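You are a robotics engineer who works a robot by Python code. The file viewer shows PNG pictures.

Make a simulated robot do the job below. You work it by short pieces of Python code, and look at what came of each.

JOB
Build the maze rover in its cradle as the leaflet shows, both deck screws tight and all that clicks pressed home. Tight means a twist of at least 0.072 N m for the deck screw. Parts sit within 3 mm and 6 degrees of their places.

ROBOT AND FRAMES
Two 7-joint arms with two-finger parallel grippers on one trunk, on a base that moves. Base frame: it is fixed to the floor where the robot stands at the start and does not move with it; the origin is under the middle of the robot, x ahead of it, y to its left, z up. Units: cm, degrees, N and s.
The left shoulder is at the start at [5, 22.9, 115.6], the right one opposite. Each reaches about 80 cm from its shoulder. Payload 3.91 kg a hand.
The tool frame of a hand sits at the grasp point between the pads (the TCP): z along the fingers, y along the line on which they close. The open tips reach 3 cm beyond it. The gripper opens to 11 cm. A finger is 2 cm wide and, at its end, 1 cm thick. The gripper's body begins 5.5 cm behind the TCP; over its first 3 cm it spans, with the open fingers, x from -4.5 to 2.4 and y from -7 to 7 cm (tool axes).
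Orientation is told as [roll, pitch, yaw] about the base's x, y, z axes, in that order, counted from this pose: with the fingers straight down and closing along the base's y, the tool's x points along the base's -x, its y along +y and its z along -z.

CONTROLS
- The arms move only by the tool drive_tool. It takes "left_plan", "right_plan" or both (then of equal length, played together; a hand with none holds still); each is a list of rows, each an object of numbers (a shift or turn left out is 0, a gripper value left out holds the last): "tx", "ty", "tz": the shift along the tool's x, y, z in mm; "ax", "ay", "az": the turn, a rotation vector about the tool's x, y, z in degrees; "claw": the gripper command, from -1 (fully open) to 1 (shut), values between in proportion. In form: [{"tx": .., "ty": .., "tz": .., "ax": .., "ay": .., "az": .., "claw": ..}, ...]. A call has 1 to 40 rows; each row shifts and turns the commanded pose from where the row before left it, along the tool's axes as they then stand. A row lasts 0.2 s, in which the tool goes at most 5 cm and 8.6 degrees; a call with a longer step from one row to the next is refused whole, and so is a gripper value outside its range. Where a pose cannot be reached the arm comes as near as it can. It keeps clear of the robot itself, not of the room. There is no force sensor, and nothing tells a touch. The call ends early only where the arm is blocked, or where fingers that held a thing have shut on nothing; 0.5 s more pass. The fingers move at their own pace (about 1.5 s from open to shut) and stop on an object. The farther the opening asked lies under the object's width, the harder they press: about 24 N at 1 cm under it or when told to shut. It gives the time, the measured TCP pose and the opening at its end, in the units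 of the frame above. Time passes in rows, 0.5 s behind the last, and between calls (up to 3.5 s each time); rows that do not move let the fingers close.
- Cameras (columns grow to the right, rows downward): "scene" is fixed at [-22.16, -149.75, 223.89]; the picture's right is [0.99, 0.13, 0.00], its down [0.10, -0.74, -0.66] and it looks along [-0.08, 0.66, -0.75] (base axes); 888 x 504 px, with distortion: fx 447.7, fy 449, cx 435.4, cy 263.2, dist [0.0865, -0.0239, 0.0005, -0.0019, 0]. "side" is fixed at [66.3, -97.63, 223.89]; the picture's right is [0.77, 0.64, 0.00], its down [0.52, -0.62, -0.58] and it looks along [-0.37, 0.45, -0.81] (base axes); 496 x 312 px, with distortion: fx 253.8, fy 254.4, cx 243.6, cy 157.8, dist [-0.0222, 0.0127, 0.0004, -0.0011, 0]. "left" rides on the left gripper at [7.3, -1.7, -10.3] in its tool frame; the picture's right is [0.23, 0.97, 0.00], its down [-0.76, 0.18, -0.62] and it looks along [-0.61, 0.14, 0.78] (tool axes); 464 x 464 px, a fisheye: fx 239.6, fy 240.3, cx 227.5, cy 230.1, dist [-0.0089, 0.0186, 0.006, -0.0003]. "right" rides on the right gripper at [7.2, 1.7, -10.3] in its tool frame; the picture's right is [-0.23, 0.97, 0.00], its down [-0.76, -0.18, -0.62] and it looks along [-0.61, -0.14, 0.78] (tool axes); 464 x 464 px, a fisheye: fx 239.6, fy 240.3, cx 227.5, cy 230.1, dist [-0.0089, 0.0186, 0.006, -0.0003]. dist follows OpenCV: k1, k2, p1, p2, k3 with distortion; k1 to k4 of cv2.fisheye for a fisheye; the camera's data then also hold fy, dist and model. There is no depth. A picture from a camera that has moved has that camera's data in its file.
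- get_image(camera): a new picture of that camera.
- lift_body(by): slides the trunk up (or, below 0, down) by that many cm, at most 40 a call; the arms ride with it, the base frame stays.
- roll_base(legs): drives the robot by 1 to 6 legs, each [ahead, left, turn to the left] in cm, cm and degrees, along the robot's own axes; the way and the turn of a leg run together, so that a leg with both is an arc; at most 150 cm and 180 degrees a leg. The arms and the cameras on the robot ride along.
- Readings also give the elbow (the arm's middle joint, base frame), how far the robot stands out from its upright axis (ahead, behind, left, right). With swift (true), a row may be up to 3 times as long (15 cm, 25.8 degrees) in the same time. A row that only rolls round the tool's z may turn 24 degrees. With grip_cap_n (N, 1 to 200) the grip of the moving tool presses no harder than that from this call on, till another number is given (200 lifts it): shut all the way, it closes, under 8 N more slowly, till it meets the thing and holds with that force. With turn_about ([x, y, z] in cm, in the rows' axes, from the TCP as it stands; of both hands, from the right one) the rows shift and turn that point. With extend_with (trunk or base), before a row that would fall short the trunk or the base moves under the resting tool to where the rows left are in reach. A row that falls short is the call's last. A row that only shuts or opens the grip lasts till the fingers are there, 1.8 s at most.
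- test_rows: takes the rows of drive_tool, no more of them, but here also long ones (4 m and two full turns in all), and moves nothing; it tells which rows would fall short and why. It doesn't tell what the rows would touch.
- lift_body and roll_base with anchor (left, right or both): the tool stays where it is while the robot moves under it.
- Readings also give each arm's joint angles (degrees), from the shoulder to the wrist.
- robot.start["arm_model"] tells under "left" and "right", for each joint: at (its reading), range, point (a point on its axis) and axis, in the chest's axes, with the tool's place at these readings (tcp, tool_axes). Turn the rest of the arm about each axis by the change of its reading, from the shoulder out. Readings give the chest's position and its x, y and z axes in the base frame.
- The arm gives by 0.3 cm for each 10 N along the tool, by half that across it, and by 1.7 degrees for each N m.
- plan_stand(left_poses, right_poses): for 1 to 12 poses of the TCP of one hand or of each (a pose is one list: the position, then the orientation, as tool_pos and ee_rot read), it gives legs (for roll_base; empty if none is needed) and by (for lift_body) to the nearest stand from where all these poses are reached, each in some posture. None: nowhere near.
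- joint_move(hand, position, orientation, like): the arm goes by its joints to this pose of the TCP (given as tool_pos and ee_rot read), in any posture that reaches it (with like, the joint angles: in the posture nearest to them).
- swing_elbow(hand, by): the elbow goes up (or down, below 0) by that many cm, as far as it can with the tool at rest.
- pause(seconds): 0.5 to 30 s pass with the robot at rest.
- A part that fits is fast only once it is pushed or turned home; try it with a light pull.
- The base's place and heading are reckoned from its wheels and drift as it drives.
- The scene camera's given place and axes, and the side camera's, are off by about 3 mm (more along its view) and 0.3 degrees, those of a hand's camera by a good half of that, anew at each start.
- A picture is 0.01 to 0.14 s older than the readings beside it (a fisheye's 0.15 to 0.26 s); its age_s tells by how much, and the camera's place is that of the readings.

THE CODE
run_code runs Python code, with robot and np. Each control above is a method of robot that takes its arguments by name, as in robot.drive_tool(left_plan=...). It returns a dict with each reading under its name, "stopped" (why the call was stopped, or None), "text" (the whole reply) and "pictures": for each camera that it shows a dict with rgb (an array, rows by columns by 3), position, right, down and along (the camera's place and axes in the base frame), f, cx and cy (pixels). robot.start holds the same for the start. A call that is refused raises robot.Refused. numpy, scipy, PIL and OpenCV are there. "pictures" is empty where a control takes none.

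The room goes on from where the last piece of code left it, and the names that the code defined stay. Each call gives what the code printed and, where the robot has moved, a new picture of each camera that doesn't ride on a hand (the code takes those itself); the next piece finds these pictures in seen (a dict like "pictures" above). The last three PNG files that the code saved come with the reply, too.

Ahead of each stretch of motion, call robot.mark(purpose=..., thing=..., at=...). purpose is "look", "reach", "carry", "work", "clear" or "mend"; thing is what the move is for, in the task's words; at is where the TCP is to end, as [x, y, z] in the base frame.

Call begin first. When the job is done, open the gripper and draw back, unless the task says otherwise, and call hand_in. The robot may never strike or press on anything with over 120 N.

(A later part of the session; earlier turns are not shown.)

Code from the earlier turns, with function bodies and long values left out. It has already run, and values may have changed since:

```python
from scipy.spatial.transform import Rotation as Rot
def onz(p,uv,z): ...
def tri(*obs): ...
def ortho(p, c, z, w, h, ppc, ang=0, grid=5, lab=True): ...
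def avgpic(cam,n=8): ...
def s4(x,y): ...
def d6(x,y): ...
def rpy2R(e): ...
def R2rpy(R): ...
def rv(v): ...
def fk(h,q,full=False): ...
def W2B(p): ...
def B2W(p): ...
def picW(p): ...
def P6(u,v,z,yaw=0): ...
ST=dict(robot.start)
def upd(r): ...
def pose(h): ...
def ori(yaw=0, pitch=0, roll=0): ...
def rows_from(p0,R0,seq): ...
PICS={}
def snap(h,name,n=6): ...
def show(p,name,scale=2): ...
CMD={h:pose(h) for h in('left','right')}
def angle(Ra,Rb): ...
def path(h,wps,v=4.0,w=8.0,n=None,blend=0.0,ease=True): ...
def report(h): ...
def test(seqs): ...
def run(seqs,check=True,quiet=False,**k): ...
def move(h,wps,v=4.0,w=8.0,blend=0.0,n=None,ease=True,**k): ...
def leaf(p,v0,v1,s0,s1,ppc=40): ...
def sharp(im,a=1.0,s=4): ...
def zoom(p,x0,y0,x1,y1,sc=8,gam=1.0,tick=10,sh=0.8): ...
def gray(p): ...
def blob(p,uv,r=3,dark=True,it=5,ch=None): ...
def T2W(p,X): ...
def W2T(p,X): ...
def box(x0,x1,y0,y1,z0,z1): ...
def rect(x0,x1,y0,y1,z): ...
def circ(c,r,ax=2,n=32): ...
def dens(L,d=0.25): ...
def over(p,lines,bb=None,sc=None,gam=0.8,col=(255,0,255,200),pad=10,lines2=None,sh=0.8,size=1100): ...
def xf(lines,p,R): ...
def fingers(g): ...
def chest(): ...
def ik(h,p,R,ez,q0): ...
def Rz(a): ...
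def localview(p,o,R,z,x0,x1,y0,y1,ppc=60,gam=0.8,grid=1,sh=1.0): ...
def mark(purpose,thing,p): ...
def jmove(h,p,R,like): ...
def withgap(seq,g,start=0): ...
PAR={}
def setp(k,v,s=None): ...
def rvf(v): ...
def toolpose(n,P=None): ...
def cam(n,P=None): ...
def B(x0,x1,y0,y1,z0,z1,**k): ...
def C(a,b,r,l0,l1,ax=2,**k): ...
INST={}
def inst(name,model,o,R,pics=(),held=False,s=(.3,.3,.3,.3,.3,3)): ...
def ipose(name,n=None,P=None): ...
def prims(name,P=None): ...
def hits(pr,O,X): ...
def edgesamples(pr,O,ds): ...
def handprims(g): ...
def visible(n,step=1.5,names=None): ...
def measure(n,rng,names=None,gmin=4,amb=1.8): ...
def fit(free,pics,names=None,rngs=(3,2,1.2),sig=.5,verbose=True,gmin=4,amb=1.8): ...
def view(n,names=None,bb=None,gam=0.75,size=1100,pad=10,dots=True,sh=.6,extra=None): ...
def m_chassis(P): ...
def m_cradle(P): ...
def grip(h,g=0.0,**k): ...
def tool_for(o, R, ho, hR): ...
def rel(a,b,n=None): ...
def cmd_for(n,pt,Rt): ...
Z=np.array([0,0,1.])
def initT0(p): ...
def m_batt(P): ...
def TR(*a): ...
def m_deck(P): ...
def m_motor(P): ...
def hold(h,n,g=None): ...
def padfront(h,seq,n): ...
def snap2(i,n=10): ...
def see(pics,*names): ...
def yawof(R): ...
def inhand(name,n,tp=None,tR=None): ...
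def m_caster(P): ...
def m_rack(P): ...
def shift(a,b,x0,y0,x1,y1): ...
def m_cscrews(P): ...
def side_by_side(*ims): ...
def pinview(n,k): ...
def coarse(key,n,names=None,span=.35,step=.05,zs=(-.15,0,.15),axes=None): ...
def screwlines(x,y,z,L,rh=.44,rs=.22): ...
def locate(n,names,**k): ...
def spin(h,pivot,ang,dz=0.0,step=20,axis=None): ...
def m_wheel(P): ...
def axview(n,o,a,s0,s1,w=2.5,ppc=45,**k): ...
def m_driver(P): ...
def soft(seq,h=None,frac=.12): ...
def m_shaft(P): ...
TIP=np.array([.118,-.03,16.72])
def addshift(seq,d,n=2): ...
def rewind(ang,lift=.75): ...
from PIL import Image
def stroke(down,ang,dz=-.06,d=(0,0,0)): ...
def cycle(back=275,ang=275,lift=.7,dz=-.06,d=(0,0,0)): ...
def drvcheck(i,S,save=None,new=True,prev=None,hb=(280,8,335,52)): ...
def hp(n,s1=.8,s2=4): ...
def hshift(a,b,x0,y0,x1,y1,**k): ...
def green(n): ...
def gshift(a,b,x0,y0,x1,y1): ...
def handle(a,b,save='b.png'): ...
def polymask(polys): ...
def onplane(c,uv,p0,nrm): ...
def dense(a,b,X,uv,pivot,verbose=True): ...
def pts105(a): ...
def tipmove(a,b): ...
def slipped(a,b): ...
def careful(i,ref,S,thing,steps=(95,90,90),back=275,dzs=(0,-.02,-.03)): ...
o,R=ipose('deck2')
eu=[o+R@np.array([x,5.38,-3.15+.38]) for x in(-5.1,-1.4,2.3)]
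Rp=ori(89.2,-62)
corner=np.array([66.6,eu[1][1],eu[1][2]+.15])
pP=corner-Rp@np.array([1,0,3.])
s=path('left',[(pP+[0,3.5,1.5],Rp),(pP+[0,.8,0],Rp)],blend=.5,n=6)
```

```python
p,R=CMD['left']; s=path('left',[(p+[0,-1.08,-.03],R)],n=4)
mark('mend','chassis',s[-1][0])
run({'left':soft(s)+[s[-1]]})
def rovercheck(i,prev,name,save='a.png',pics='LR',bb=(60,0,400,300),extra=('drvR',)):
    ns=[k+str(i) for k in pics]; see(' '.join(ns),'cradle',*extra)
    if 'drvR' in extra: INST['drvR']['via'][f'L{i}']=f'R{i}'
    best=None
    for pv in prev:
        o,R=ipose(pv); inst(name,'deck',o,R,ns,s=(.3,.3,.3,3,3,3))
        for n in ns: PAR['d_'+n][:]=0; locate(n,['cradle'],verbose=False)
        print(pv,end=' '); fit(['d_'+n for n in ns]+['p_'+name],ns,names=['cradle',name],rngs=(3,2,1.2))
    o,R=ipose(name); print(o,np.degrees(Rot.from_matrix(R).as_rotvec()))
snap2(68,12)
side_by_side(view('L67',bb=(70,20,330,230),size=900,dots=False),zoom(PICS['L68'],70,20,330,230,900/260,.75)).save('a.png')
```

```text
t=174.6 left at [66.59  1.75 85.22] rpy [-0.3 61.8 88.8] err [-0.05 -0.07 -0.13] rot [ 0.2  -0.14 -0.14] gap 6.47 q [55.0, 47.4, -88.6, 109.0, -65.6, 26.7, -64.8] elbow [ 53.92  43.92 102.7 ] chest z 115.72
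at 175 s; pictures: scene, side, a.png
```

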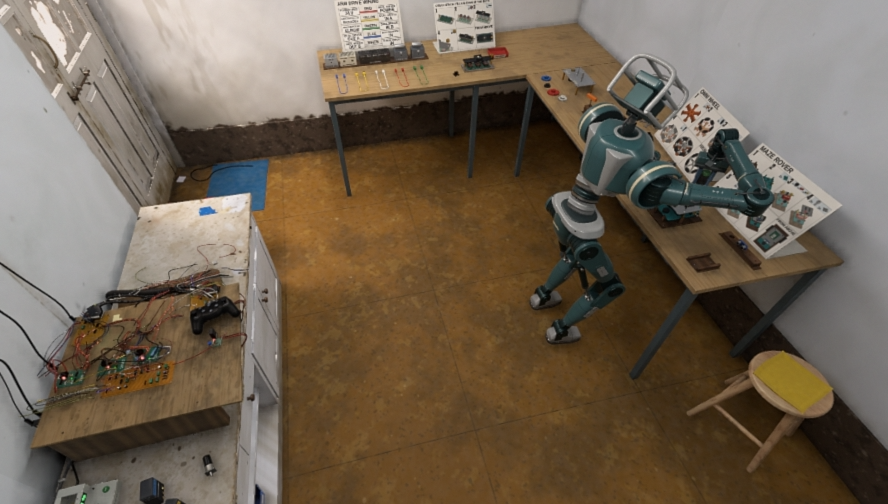

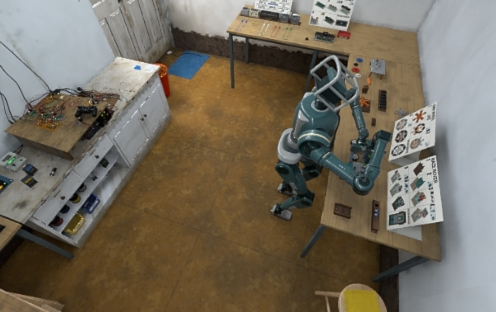

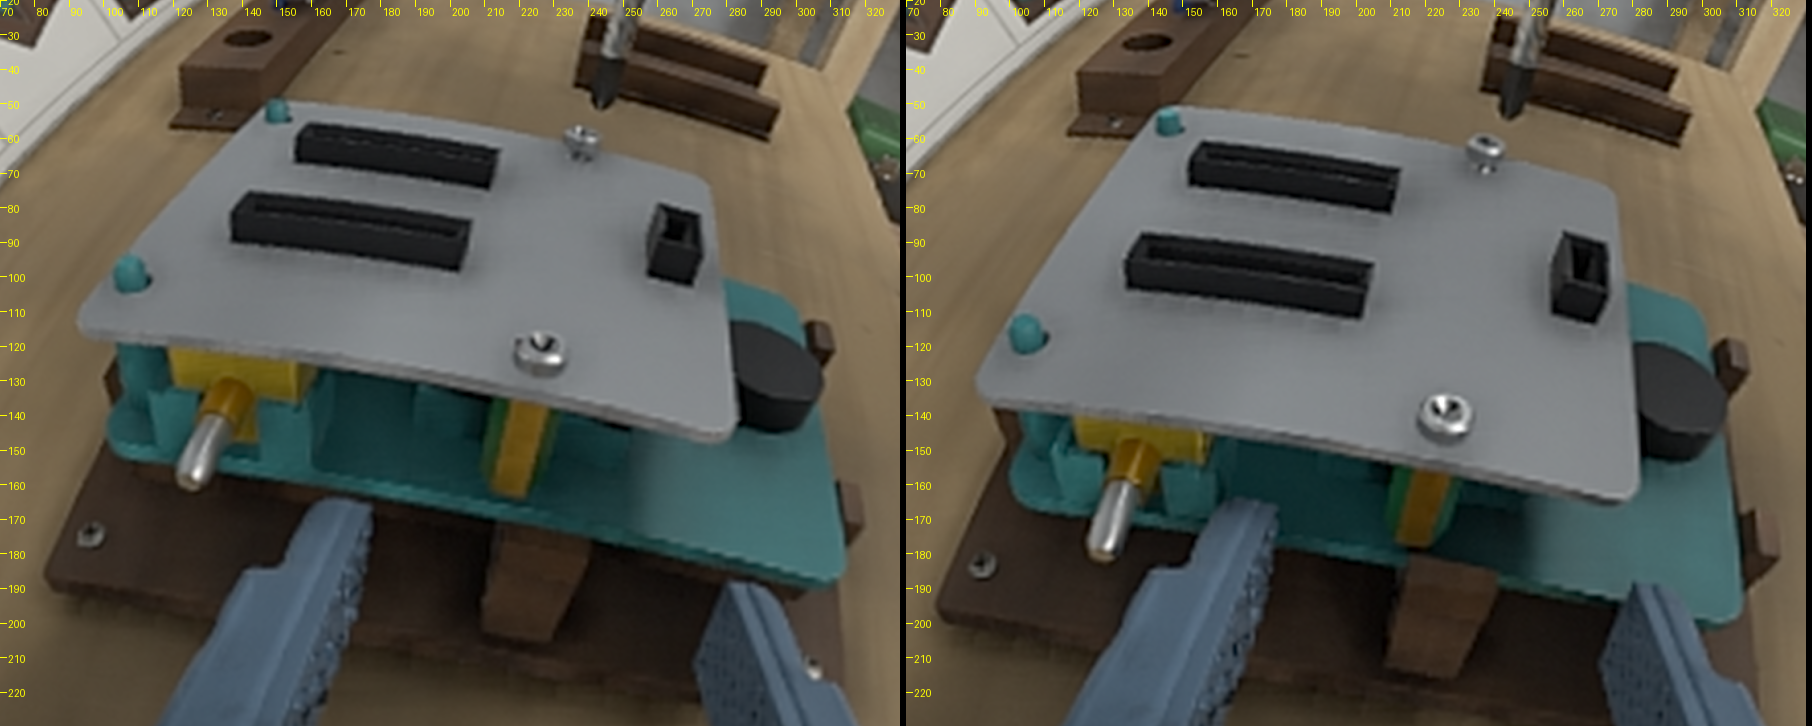

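```python
PAR['p_deck1'][:]=[67.93,-6.76,86.58,.04,.02,-.5]
see('L68 R68','cradle','deck1','ch9','w1','cas1','drvR'); INST['drvR']['via']['L68']='R68'
for n in('L68','R68'): locate(n,['cradle','w1','deck1'],verbose=False)
fit(['d_L68','d_R68','p_deck1','p_ch9'],['L68','R68'],names=['cradle','w1','deck1','ch9'],rngs=(2,1.2))
tp,tR=toolpose('R68'); t=tp+tR@TIP; print('tip',t); o,R=ipose('deck1'); print(o,R,'hole',o+R@[-.61,-4.6,0],o+R@[-.61,4.6,0])
side_by_side(view('L68',bb=(222,25,262,75),size=900,extra=circ(t,.1)),view('L68',bb=(222,25,262,75),size=900,dots=False),view('R68',bb=(213,116,243,156),size=900)).save('a.png')
view('L68',bb=(60,0,400,300),size=1300).save('b.png')
```

```text
{'L68': (1408, 0.21), 'R68': (705, 0.17)}
d_L68 [ 0.038  0.105  0.004 -0.004 -0.099  0.126] +- [0.012 0.007 0.011 0.059 0.051 0.052]
d_R68 [ 0.035  0.03  -0.13  -0.018  0.031  0.124] +- [0.034 0.031 0.025 0.075 0.086 0.041]
p_deck1 [67.965 -6.743 86.573  0.057 -0.055  0.485] +- [0.009 0.01  0.01  0.065 0.061 0.065]
p_ch9 [68.003 -6.693 83.41  -0.001  0.004  0.318] +- [0.008 0.009 0.01  0.02  0.02  0.068]
tip [ 67.18 -11.1   88.2 ]
[67.96 -6.74 86.57] [[ 1.  0. -0.]
 [-0.  1. -0.]
 [ 0.  0.  1.]] hole [ 67.35 -11.34  86.57] [67.36 -2.14 86.58]
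at 175 s; pictures: a.png, b.png
```

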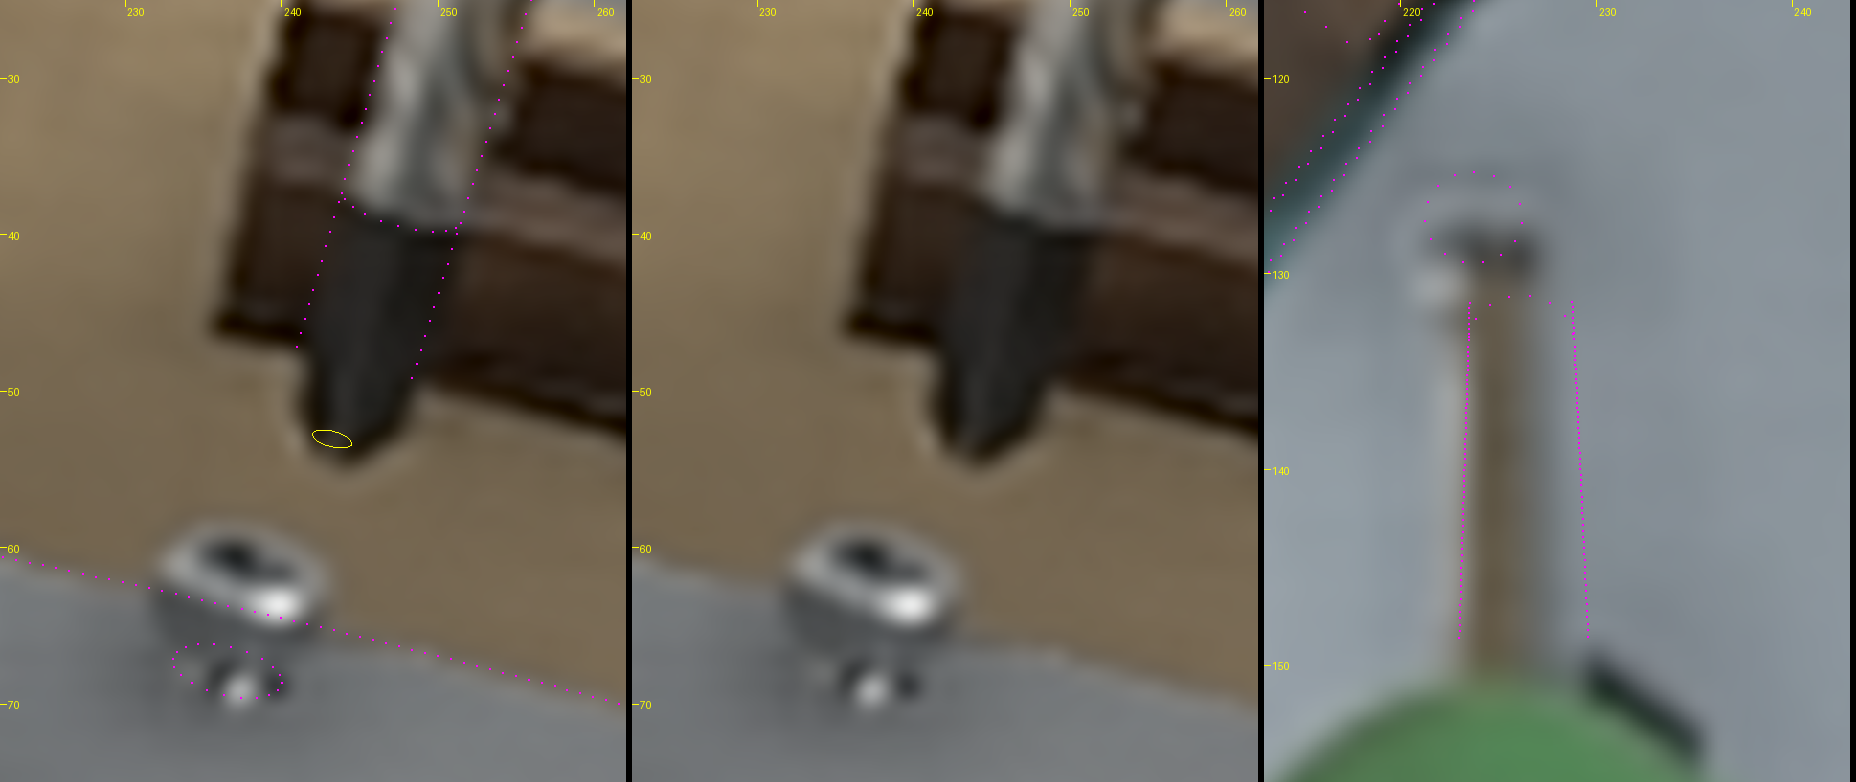

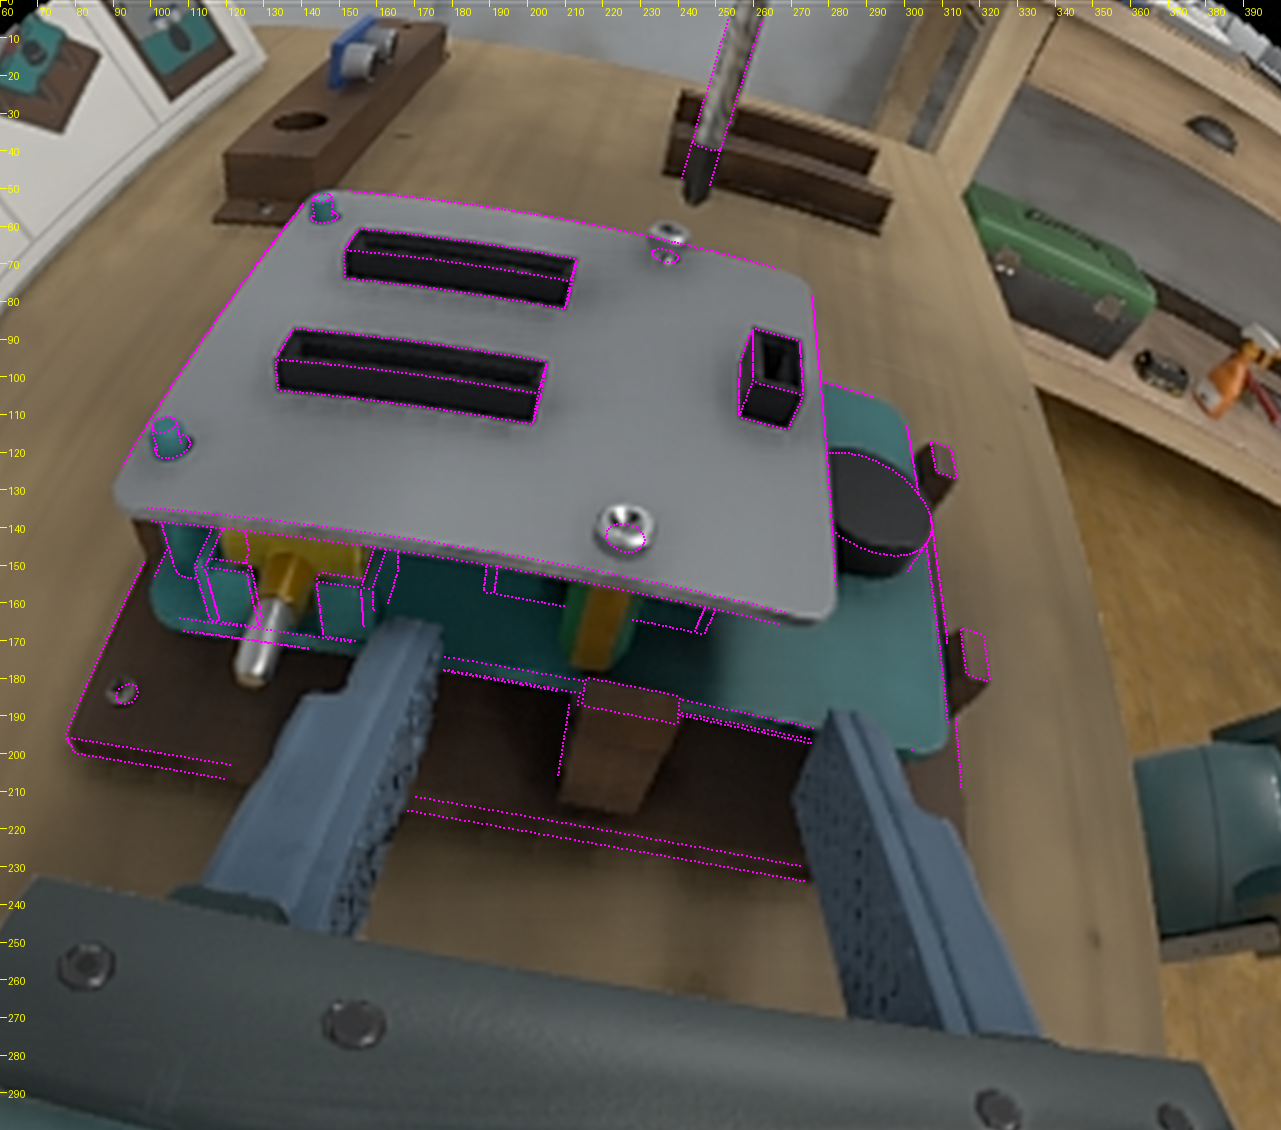

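```python
ns=['L66','R66','L67','R67','L68','R68']
old=PAR['p_drvR'].copy(); setp('p_drvR',old,(.15,.15,.04,.6,.6,1e-3))
fit(['p_drvR'],ns,names=['drvR'],rngs=(2,1.2))
o,R=ipose('drvR','R68'); print('tip fit',o-R[:,0]*.04, 'in hand',PAR['p_drvR'],old)
c=cam('L68'); print('screw top on v=-11.32',onplane(c,np.array([[237.7,61.0]]),(0,-11.32,0),np.array([0,1.,0])))
print('screw from R',onz(cam('R68'),np.array([[224.0,128.8]]),87.22), TR(('L68',(237.7,61.0)),('R68',(224.0,128.8))))
print('tip from L at z',onz(c,np.array([[244.0,53.9]]),88.22))
side_by_side(view('L68',bb=(222,0,272,75),size=900),view('L66',bb=(255,0,305,75),size=900),view('R68',bb=(213,116,243,156),size=900)).save('a.png')
```

```text
{'L66': (70, 0.22), 'R66': (46, 0.1), 'L67': (56, 0.16), 'R67': (55, 0.11), 'L68': (61, 0.16), 'R68': (48, 0.13)}
p_drvR [ 0.19  -0.029 16.646  0.58   0.944 -0.   ] +- [0.019 0.011 0.015 0.141 0.293 0.001]
tip fit [ 67.13 -11.16  88.23] in hand [ 0.19 -0.03 16.65  0.58  0.94 -0.  ] [ 0.12 -0.03 16.68  0.41  0.07 -0.  ]
screw top on v=-11.32 [[ 67.41 -11.32  87.26]]
[ 67.38 -11.29  87.27] [[0.3, 0.2], [-0.2, 0.2]]
screw from R [ 67.36 -11.28  87.22] [ 67.38 -11.29  87.27]
tip from L at z [ 67.11 -10.92  88.22]
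at 175 s; pictures: a.png
```

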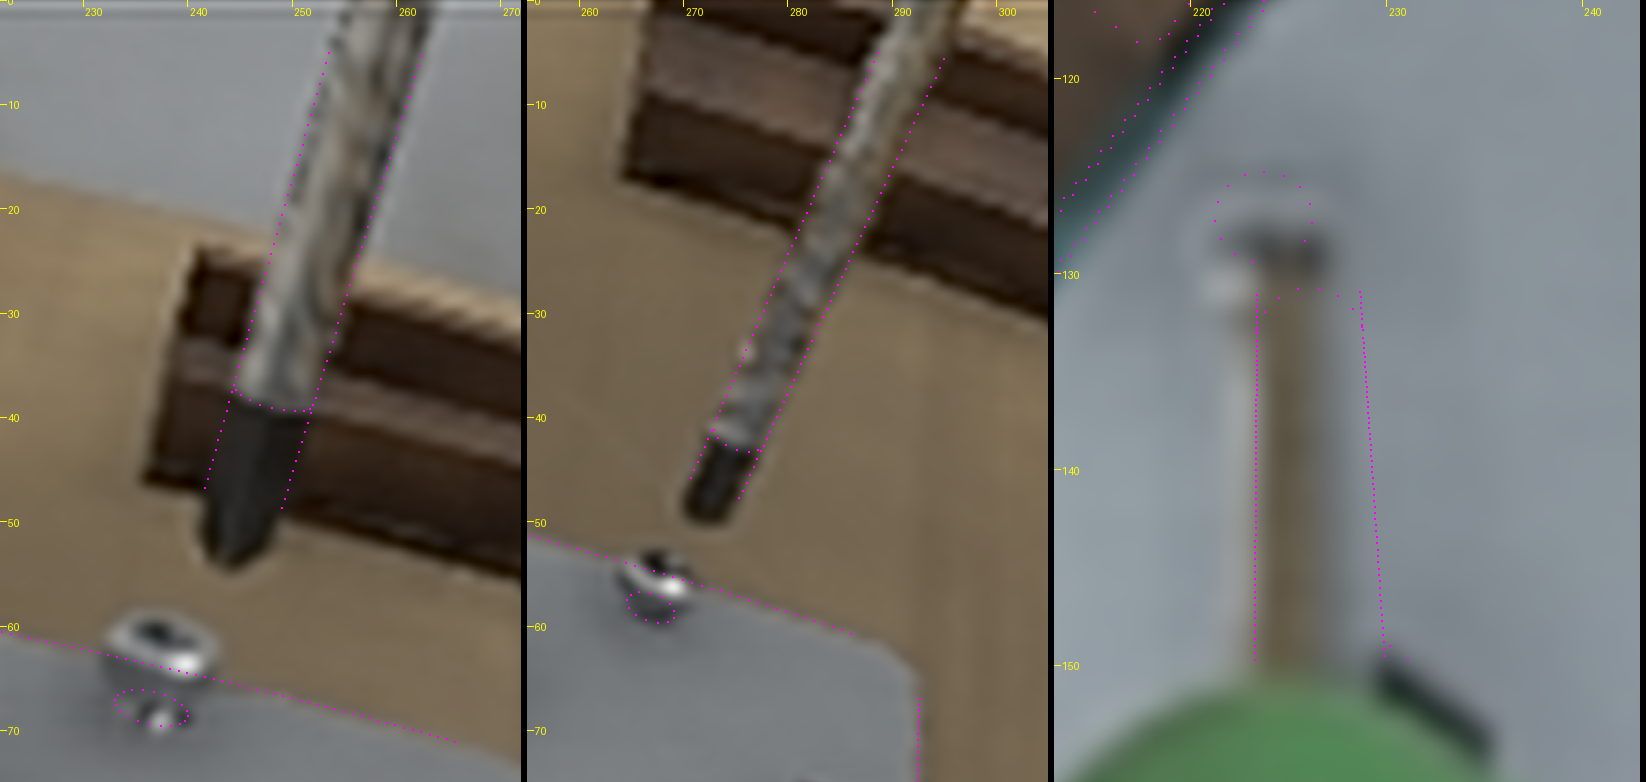

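```python
TIP=np.array([.16,-.04,16.685]); SR=np.array([67.38,-11.31,87.26])
keep=CMD['right']; p0,R0=keep; d=np.array([.24,-.16,0])
pre=[(p0+d*.8-Z*.15,R0),(p0+d-Z*.45,R0)]; CMD['right']=pre[-1]; s=pre+stroke(.73,305,-.06); CMD['right']=keep
mark('work','right deck screw',s[-1][0])
run({'right':soft(s)+[s[-1]]},swift=True)
t=drvcheck(69,SR,'a.png'); slipped(66,69)
side_by_side(view('L68',bb=(222,35,262,75),size=700,dots=False),view('L69',bb=(222,35,262,75),size=700,dots=False)).save('b.png')
```

```text
t=179.3 right at [ 67.39 -11.14 103.78] rpy [  0.4  -0.1 105.7] err [ 0.08  0.1  -0.02] rot [-0.01  0.41  0.7 ] gap 3.36 q [106.0, 36.4, -94.0, 115.5, -75.6, 89.7, 152.3] elbow [ 59.52 -40.23 123.  ] chest z 115.52
tip [ 67.4  -11.39  87.27] rel screw [ 0.02 -0.08  0.01] true-cmd [ 0.11 -0.05  0.15] tip true-cmd [ 0.01 -0.01  0.15] deck [68.   -6.73 86.58  0.02  0.08  0.36]
   rubber ([0.3, -0.17], 0.973) cap ([-0.16, -0.45], 0.992) neck ([0.93, 0.65], 0.97) gap 3.36
at 179 s; pictures: scene, side, a.png, b.png
```

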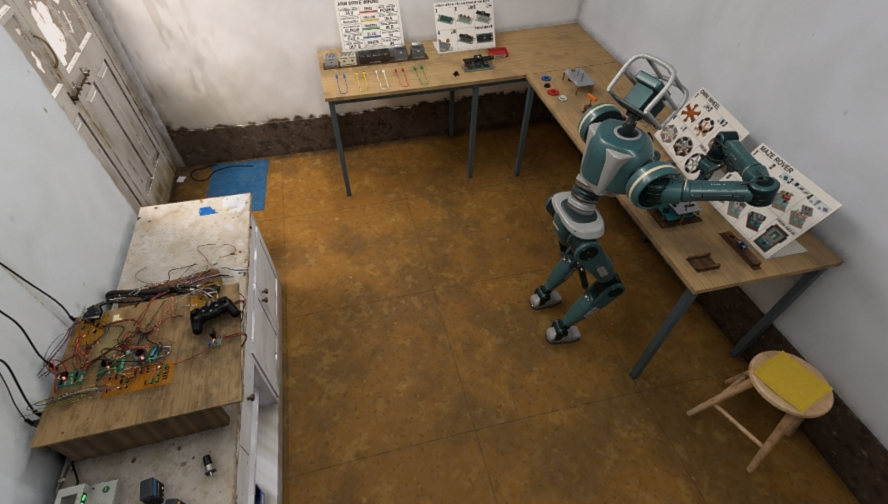

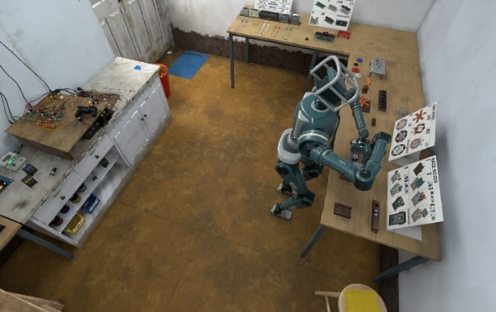

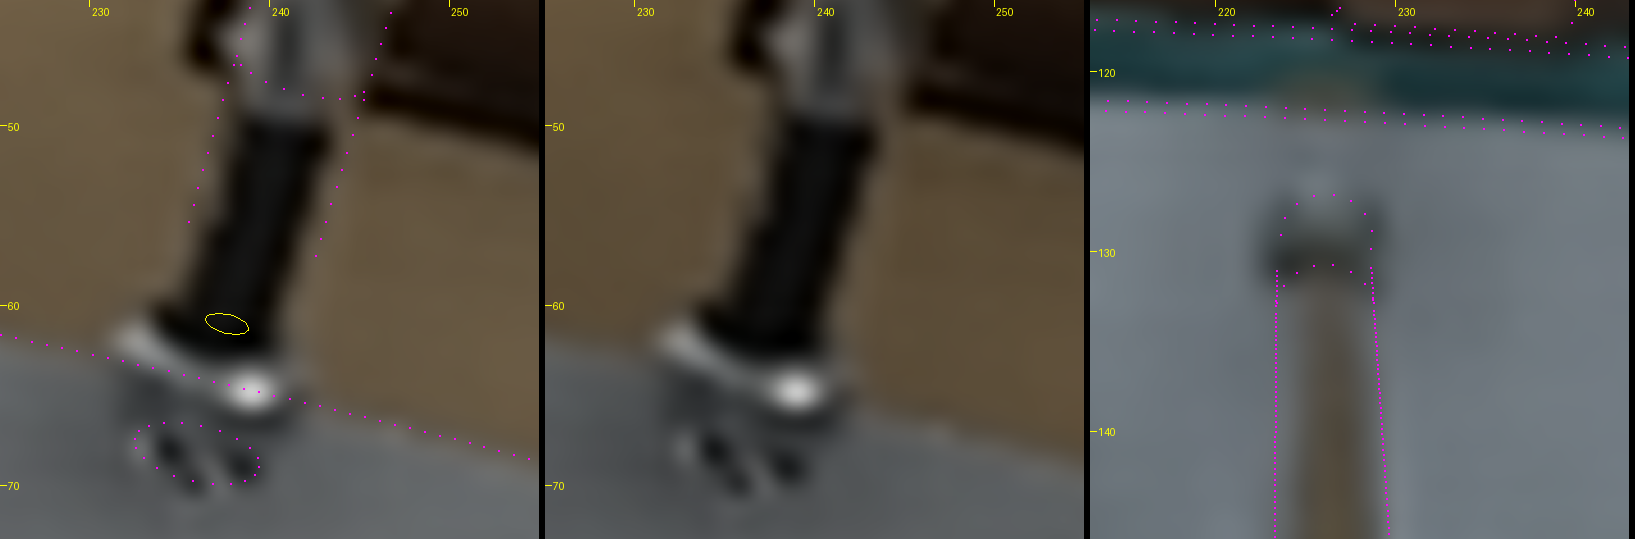

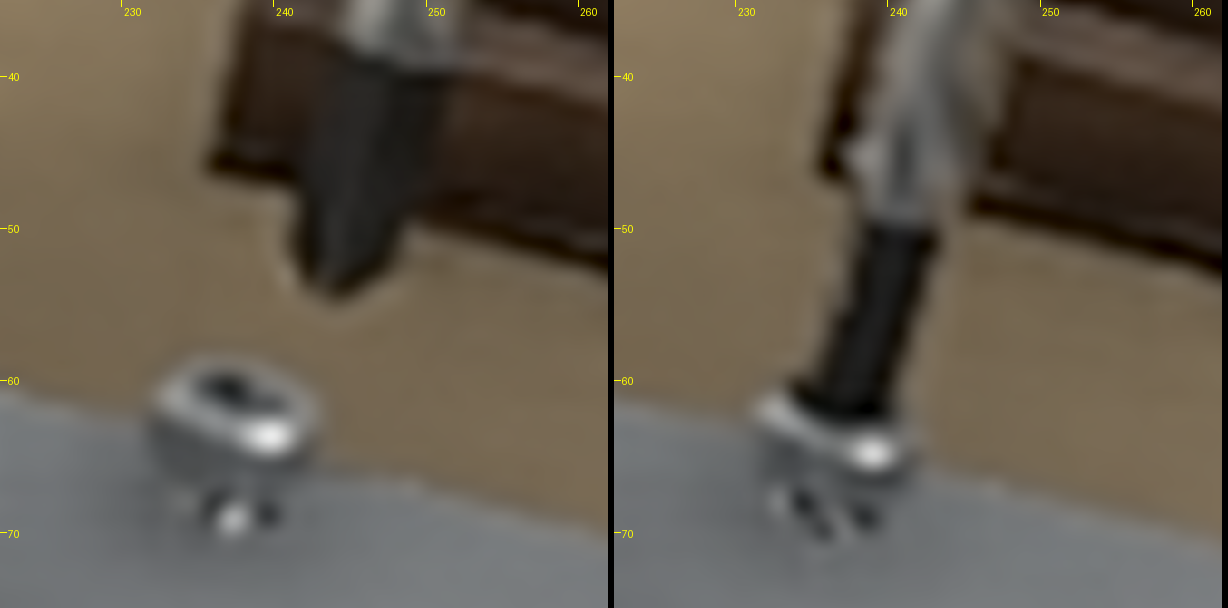

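```python
TIP=np.array([.12,-.02,16.685]); ims=[]; last=t
for i in(70,71):
    s=cycle(dz=-.055,d=(0,.02,0)); mark('work','right deck screw',s[-1][0]); run({'right':soft(s)+[s[-1]]},swift=True)
    t=drvcheck(i,SR); ims.append(view(f'L{i}',bb=(222,35,262,75),size=600,dots=False))
    if slipped(69,i) or np.linalg.norm((t-SR)[:2])>.2 or t[2]>last[2]-.01: print('STOP'); break
    last=t
side_by_side(view('L69',bb=(222,35,262,75),size=600,dots=False),*ims).save('a.png')
```

```text
t=186.5 right at [ 67.61 -11.32 103.89] rpy [  0.5   0.1 105.6] err [ 0.3  -0.1   0.14] rot [-0.23  0.46  0.6 ] gap 3.36 q [104.6, 36.5, -92.5, 115.2, -76.3, 90.9, 152.2] elbow [ 59.96 -39.93 122.22] chest z 115.51
tip [ 67.48 -11.47  87.2 ] rel screw [ 0.1  -0.16 -0.06] true-cmd [ 0.21 -0.11  0.14] tip true-cmd [ 0.13 -0.14  0.14] deck [68.01 -6.72 86.59  0.02  0.14  0.4 ]
   rubber ([0.1, -0.08], 0.991) cap ([-0.22, -0.79], 0.997) neck ([0.32, 0.51], 0.993) gap 3.36
STOP
at 187 s; pictures: scene, side, a.png
```

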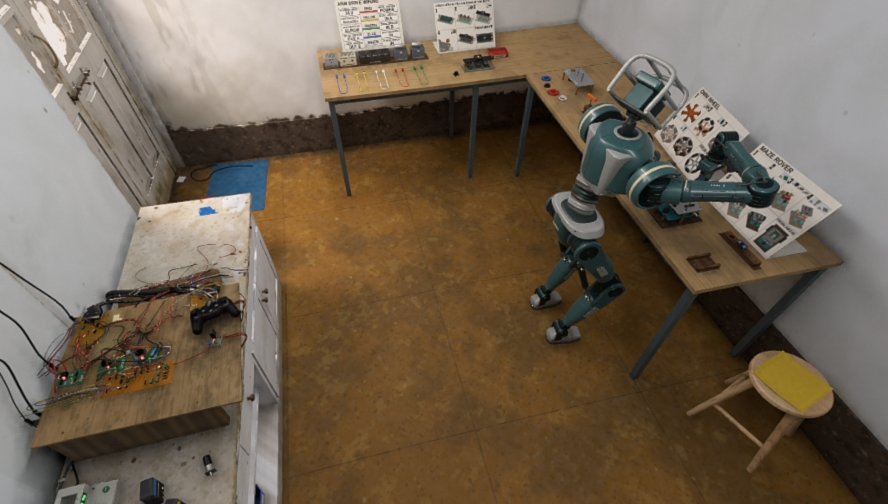

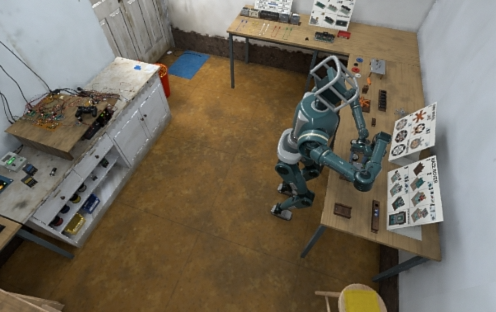

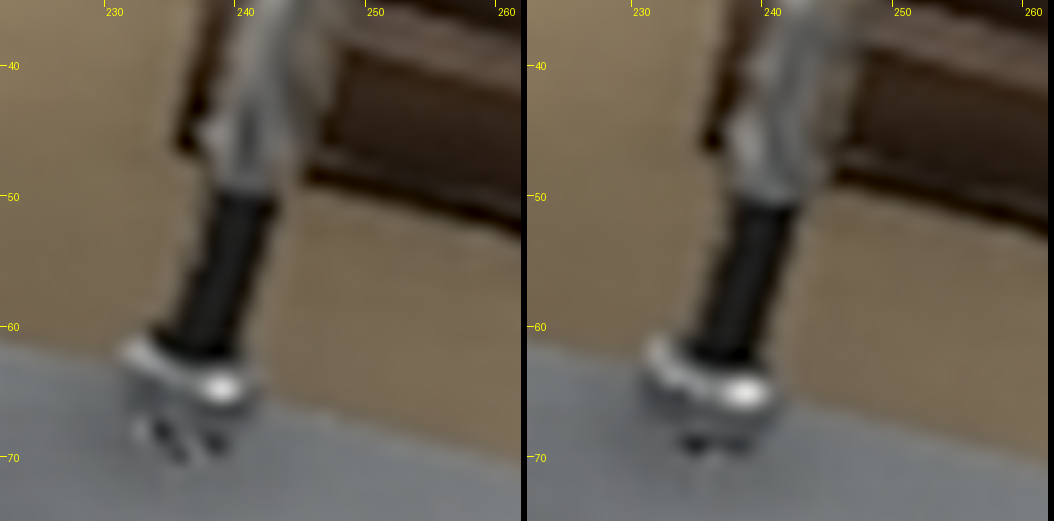

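```python
def retip(i):
    global TIP,SR
    tp,tR=toolpose(f'R{i}'); o,R=ipose('deck1'); sc=o+R@[-.61,-4.58,0]; sc[2]=(tp+tR@TIP)[2]
    q=tR.T@(sc-tp); TIP=np.array([q[0],q[1],TIP[2]]); SR=np.r_[sc[:2],87.26]
    p,Rc=CMD['right']; d=sc-np.array([.08,-.07,0])-(p+Rc@TIP); d[2]=0; print('   TIP',TIP,'screw',sc,'d',d); return d
def slipped(a,b,g0=3.36):
    a,b=f'R{a}',f'R{b}'; r=hshift(a,b,212,172,238,202); g=gshift(a,b,183,203,262,252); n=gshift(a,b,203,146,248,178)
    print('   rubber',r,'cap',g,'neck',n,'gap',ST['right_finger_gap'])
    return r is None or r[1]<.7 or abs(r[0][0])>1.2 or abs(ST['right_finger_gap']-g0)>.05
last=t; i=71
d=retip(70)
s=cycle(dz=-.055,d=d); mark('work','right deck screw',s[-1][0]); run({'right':soft(s)+[s[-1]]},swift=True)
t=drvcheck(i,SR,'a.png'); slipped(i-1,i); d=retip(i)
```

```text
TIP [-0.07  0.02 16.68] screw [ 67.39 -11.3   87.2 ] d [ 0.04 -0.08  0.  ]
t=193.5 right at [ 67.57 -11.28 103.92] rpy [  0.2   0.  105.6] err [0.21 0.01 0.23] rot [-0.05  0.19  0.6 ] gap 3.36 q [108.2, 36.4, -96.6, 115.6, -74.8, 87.8, 151.8] elbow [ 59.25 -39.75 123.57] chest z 115.56
tip [ 67.43 -11.26  87.16] rel screw [ 0.04  0.04 -0.1 ] true-cmd [ 0.16 -0.02  0.15] tip true-cmd [ 0.12 -0.03  0.15] deck [68.01 -6.66 86.59 -0.05  0.06  0.1 ]
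   rubber ([0.14, -0.03], 0.994) cap ([-0.32, -0.14], 0.998) neck ([0.29, 0.13], 0.996) gap 3.36
   TIP [-0.11  0.08 16.68] screw [ 67.37 -11.23  87.16] d [0.04 0.04 0.  ]
at 193 s; pictures: scene, side, a.png
```

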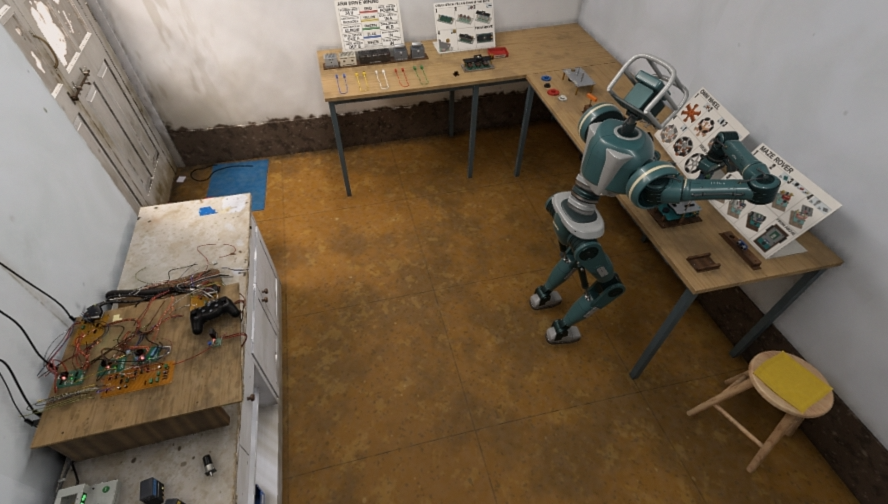

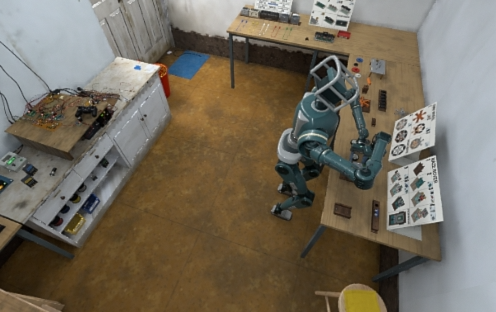

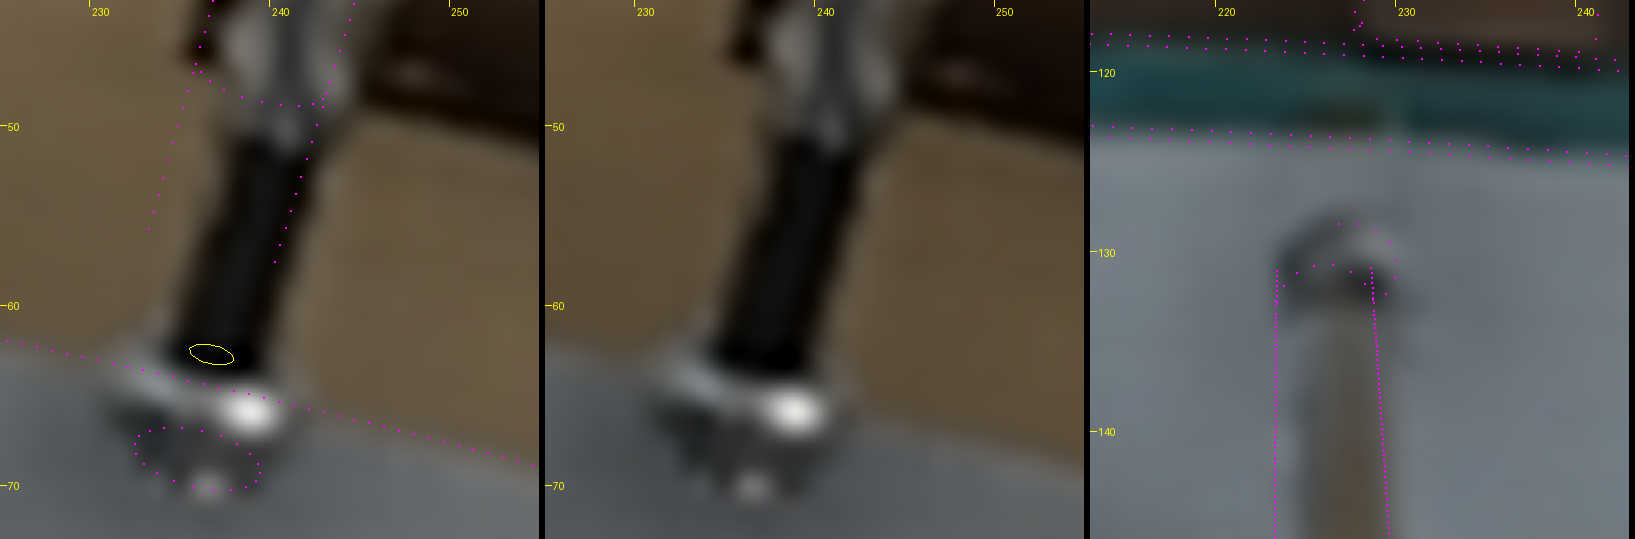

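```python
def retip(i):
    global TIP,SR
    tp,tR=toolpose(f'R{i}'); o,R=ipose('deck1'); sc=o+R@[-.61,-4.58,0]; sc[2]=(tp+tR@TIP)[2]
    q=tR.T@(sc-tp); TIP=np.array([q[0],-.03+.4*(q[1]+.03),TIP[2]]); SR=np.r_[sc[:2],87.26]
    p,Rc=CMD['right']; d=sc-np.array([.1,-.05,0])-(p+Rc@TIP); d[2]=0; print('   TIP',TIP,'screw',sc,'d',d); return d
d=retip(71); ims=[]; last=t
for i in(72,73):
    s=cycle(dz=-.052,d=d); mark('work','right deck screw',s[-1][0]); run({'right':soft(s)+[s[-1]]},swift=True)
    t=drvcheck(i,SR); ims.append(view(f'L{i}',bb=(222,35,262,75),size=600,dots=False)); bad=slipped(i-1,i) or np.linalg.norm((t-SR)[:2])>.22 or t[2]>last[2]-.01
    d=retip(i)
    if bad: print('STOP'); break
    last=t
side_by_side(view('L71',bb=(222,35,262,75),size=600,dots=False),*ims).save('a.png')
```

```text
TIP [-0.11  0.01 16.68] screw [ 67.37 -11.23  87.16] d [-0.04  0.01  0.  ]
t=200.5 right at [ 67.62 -11.19 103.84] rpy [  0.   -0.3 105.8] err [0.31 0.1  0.2 ] rot [0.29 0.08 0.8 ] gap 3.37 q [106.2, 36.8, -94.1, 115.7, -75.8, 89.3, 152.0] elbow [ 59.3  -40.17 122.76] chest z 115.49
tip [ 67.48 -11.16  87.26] rel screw [0.11 0.08 0.  ] true-cmd [ 0.2  -0.02  0.31] tip true-cmd [0.21 0.03 0.31] deck [68.   -6.66 86.6  -0.01  0.09  0.05]
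   rubber ([0.08, -0.06], 0.996) cap ([0.06, -0.11], 0.997) neck ([0.14, -0.04], 0.994) gap 3.37
   TIP [-0.07  0.04 16.68] screw [ 67.36 -11.23  87.26] d [0.01 0.05 0.  ]
STOP
at 201 s; pictures: scene, side, a.png
```

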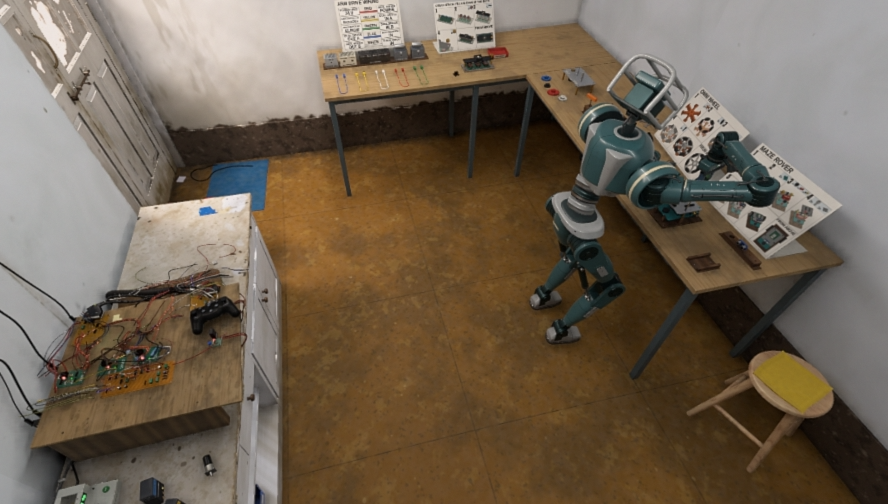

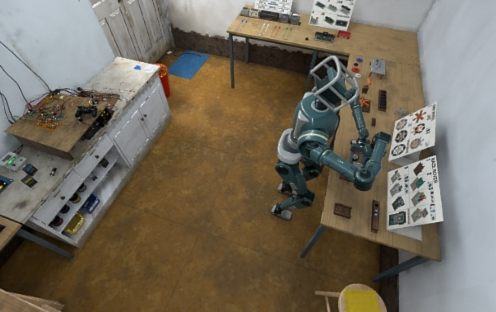

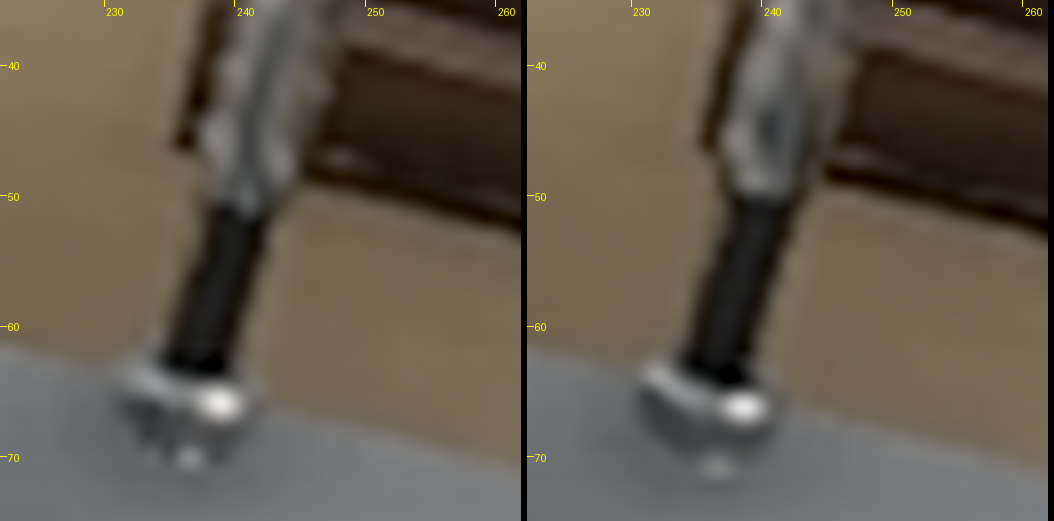

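```python
side_by_side(*[view(f'R{i}',bb=(216,118,240,156),size=600,dots=False,gam=1) for i in(69,70,71,72)]).save('a.png')
side_by_side(*[view(f'L{i}',bb=(227,42,249,75),size=650,dots=False,gam=.6) for i in(69,70,71,72)]).save('b.png')
for a,b in((69,70),(70,71),(71,72)): print(shift(f'L{a}',f'L{b}',130,55,215,115),shift(f'L{a}',f'L{b}',230,63,243,69),shift(f'L{a}',f'L{b}',115,10,170,50),shift(f'L{a}',f'L{b}',238,47,243,54))
```

```text
([-0.21, 0.05], 0.999) ([-0.4, 0.51], 0.921) ([-0.05, 0.03], 0.999) ([-0.39, 0.59], 0.979)
([-0.29, 0.29], 0.997) ([0.19, 0.69], 0.959) ([0.14, -0.16], 0.999) ([-0.04, 0.52], 0.974)
([-0.18, 0.19], 0.999) ([-0.32, 0.5], 0.975) ([-0.09, 0.15], 0.999) ([-0.3, -0.7], 0.935)
at 201 s; pictures: a.png, b.png
```

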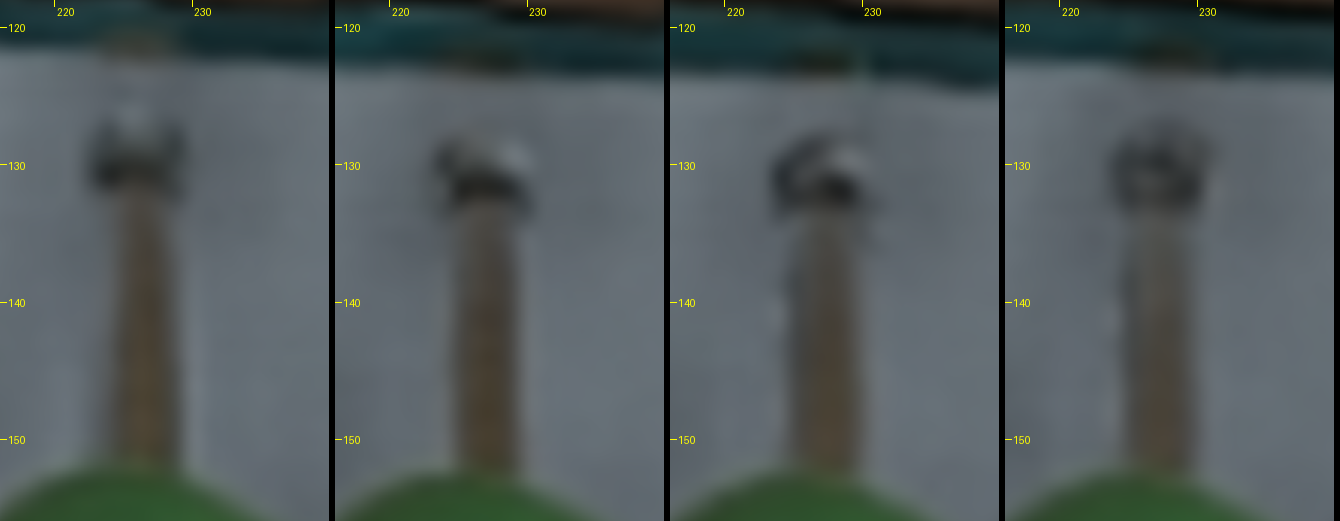

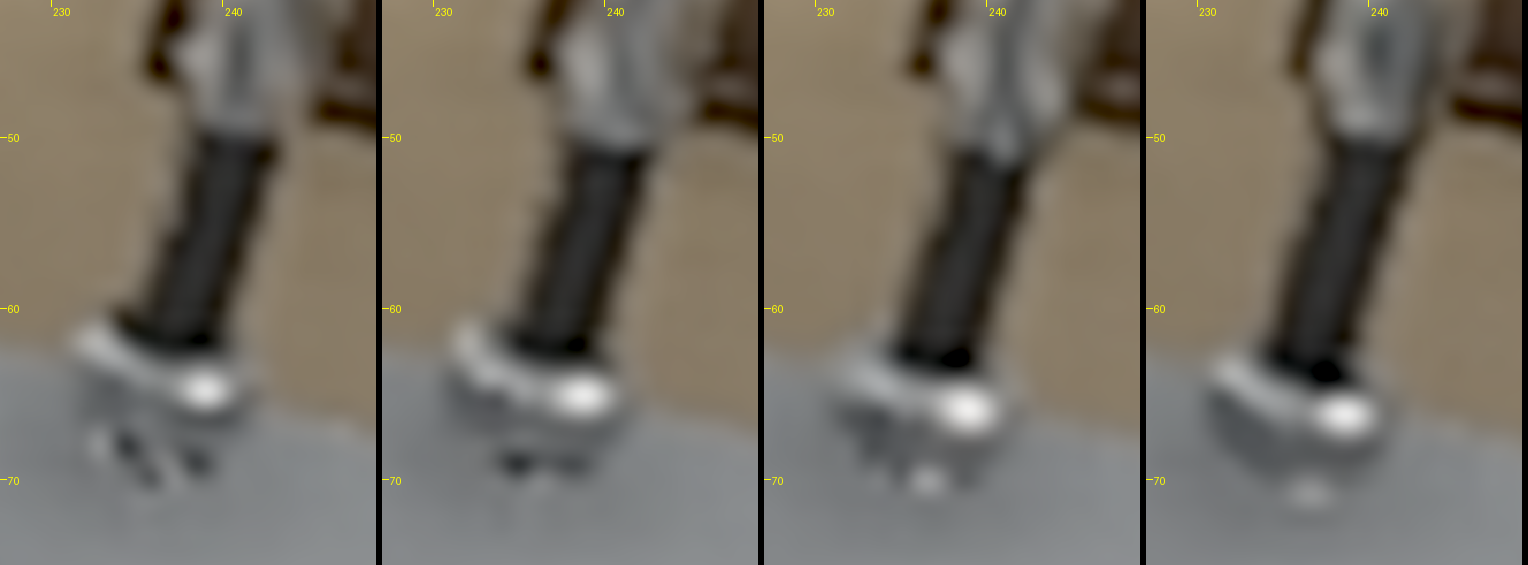

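```python
TIP=np.array([-.11,.03,16.685])
s=addshift(rewind(265,.8),(-.03,-.05,0),4); mark('work','right deck screw',s[-1][0]); run({'right':soft(s)+[s[-1]]},swift=True)
t=drvcheck(73,SR)
def bitfit(i):
    ns=[f'L{i}',f'R{i}']; old=PAR['p_drvR'].copy(); old[:2]=TIP[:2]; setp('p_drvR',old,(.1,.1,.04,.6,.6,1e-3))
    fit(['p_drvR'],ns,names=['drvR'],rngs=(2,1.2)); o,R=ipose('drvR',ns[1]); od,Rd=ipose('deck1'); print('tip fit',o-R[:,0]*.04,'screw',od+Rd@[-.61,-4.58,0])
    side_by_side(view(ns[0],bb=(222,30,262,75),size=800),view(ns[0],bb=(222,30,262,75),size=800,dots=False),view(ns[1],bb=(213,116,243,156),size=800),view(ns[1],bb=(213,116,243,156),size=800,dots=False)).save('a.png')
bitfit(73); slipped(72,73)
```

```text
t=204.1 right at [ 67.31 -11.25 104.71] rpy [-0.2  0.  10.5] err [0.19 0.04 0.27] rot [-0.2  -0.04  0.5 ] gap 3.37 q [93.7, 35.8, -78.3, 115.6, -81.3, 101.3, -110.2] elbow [ 60.52 -39.74 117.55] chest z 115.58
tip [ 67.47 -11.3   87.9 ] rel screw [ 0.12 -0.06  0.64] true-cmd [0.25 0.03 0.14] tip true-cmd [ 0.25 -0.06  0.14] deck [67.99 -6.67 86.58  0.01 -0.04  0.14]
{'L73': (64, 0.24), 'R73': (84, 0.31)}
p_drvR [-0.061  0.038 16.637  0.135  0.287 -0.   ] +- [0.015 0.016 0.021 0.218 0.284 0.001]
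tip fit [ 67.42 -11.3   87.91] screw [ 67.35 -11.25  86.58]
   rubber ([-0.3, 0.08], 0.931) cap ([-0.87, -0.35], 0.986) neck ([-0.74, 0.01], 0.969) gap 3.37
at 204 s; pictures: scene, side
```

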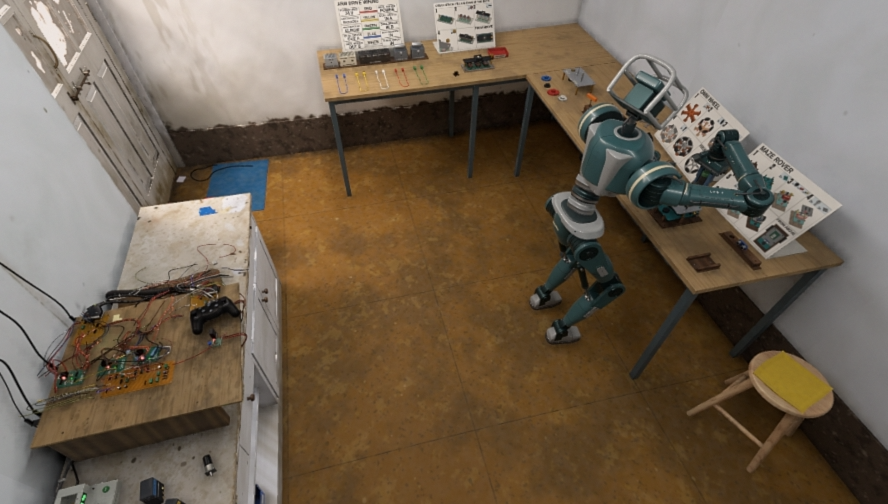

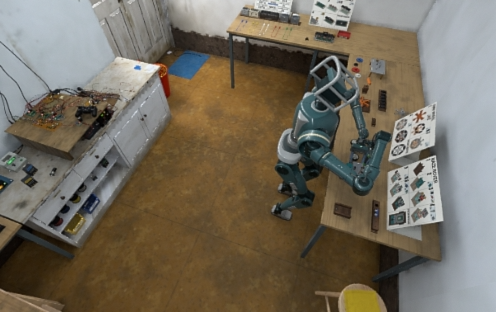

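```python
import os; print(os.getcwd(), os.listdir('.'))
bitfit(73); Image.open('a.png').save('b.png')
```

```text
/workdir/runs/start0 ['now.json', '.link', 'r.png', '.new', 'a.png', '.mark', 'c.png', 's.png', '.shown', 's2.png', 'd.png', 'l.png', 'printed.txt', 'pics', 'b.png']
{'L73': (64, 0.24), 'R73': (84, 0.32)}
p_drvR [-0.069  0.042 16.634  0.073  0.101 -0.   ] +- [0.014 0.016 0.02  0.217 0.281 0.001]
tip fit [ 67.43 -11.29  87.91] screw [ 67.35 -11.25  86.58]
at 204 s; pictures: none, as the robot has not moved
```

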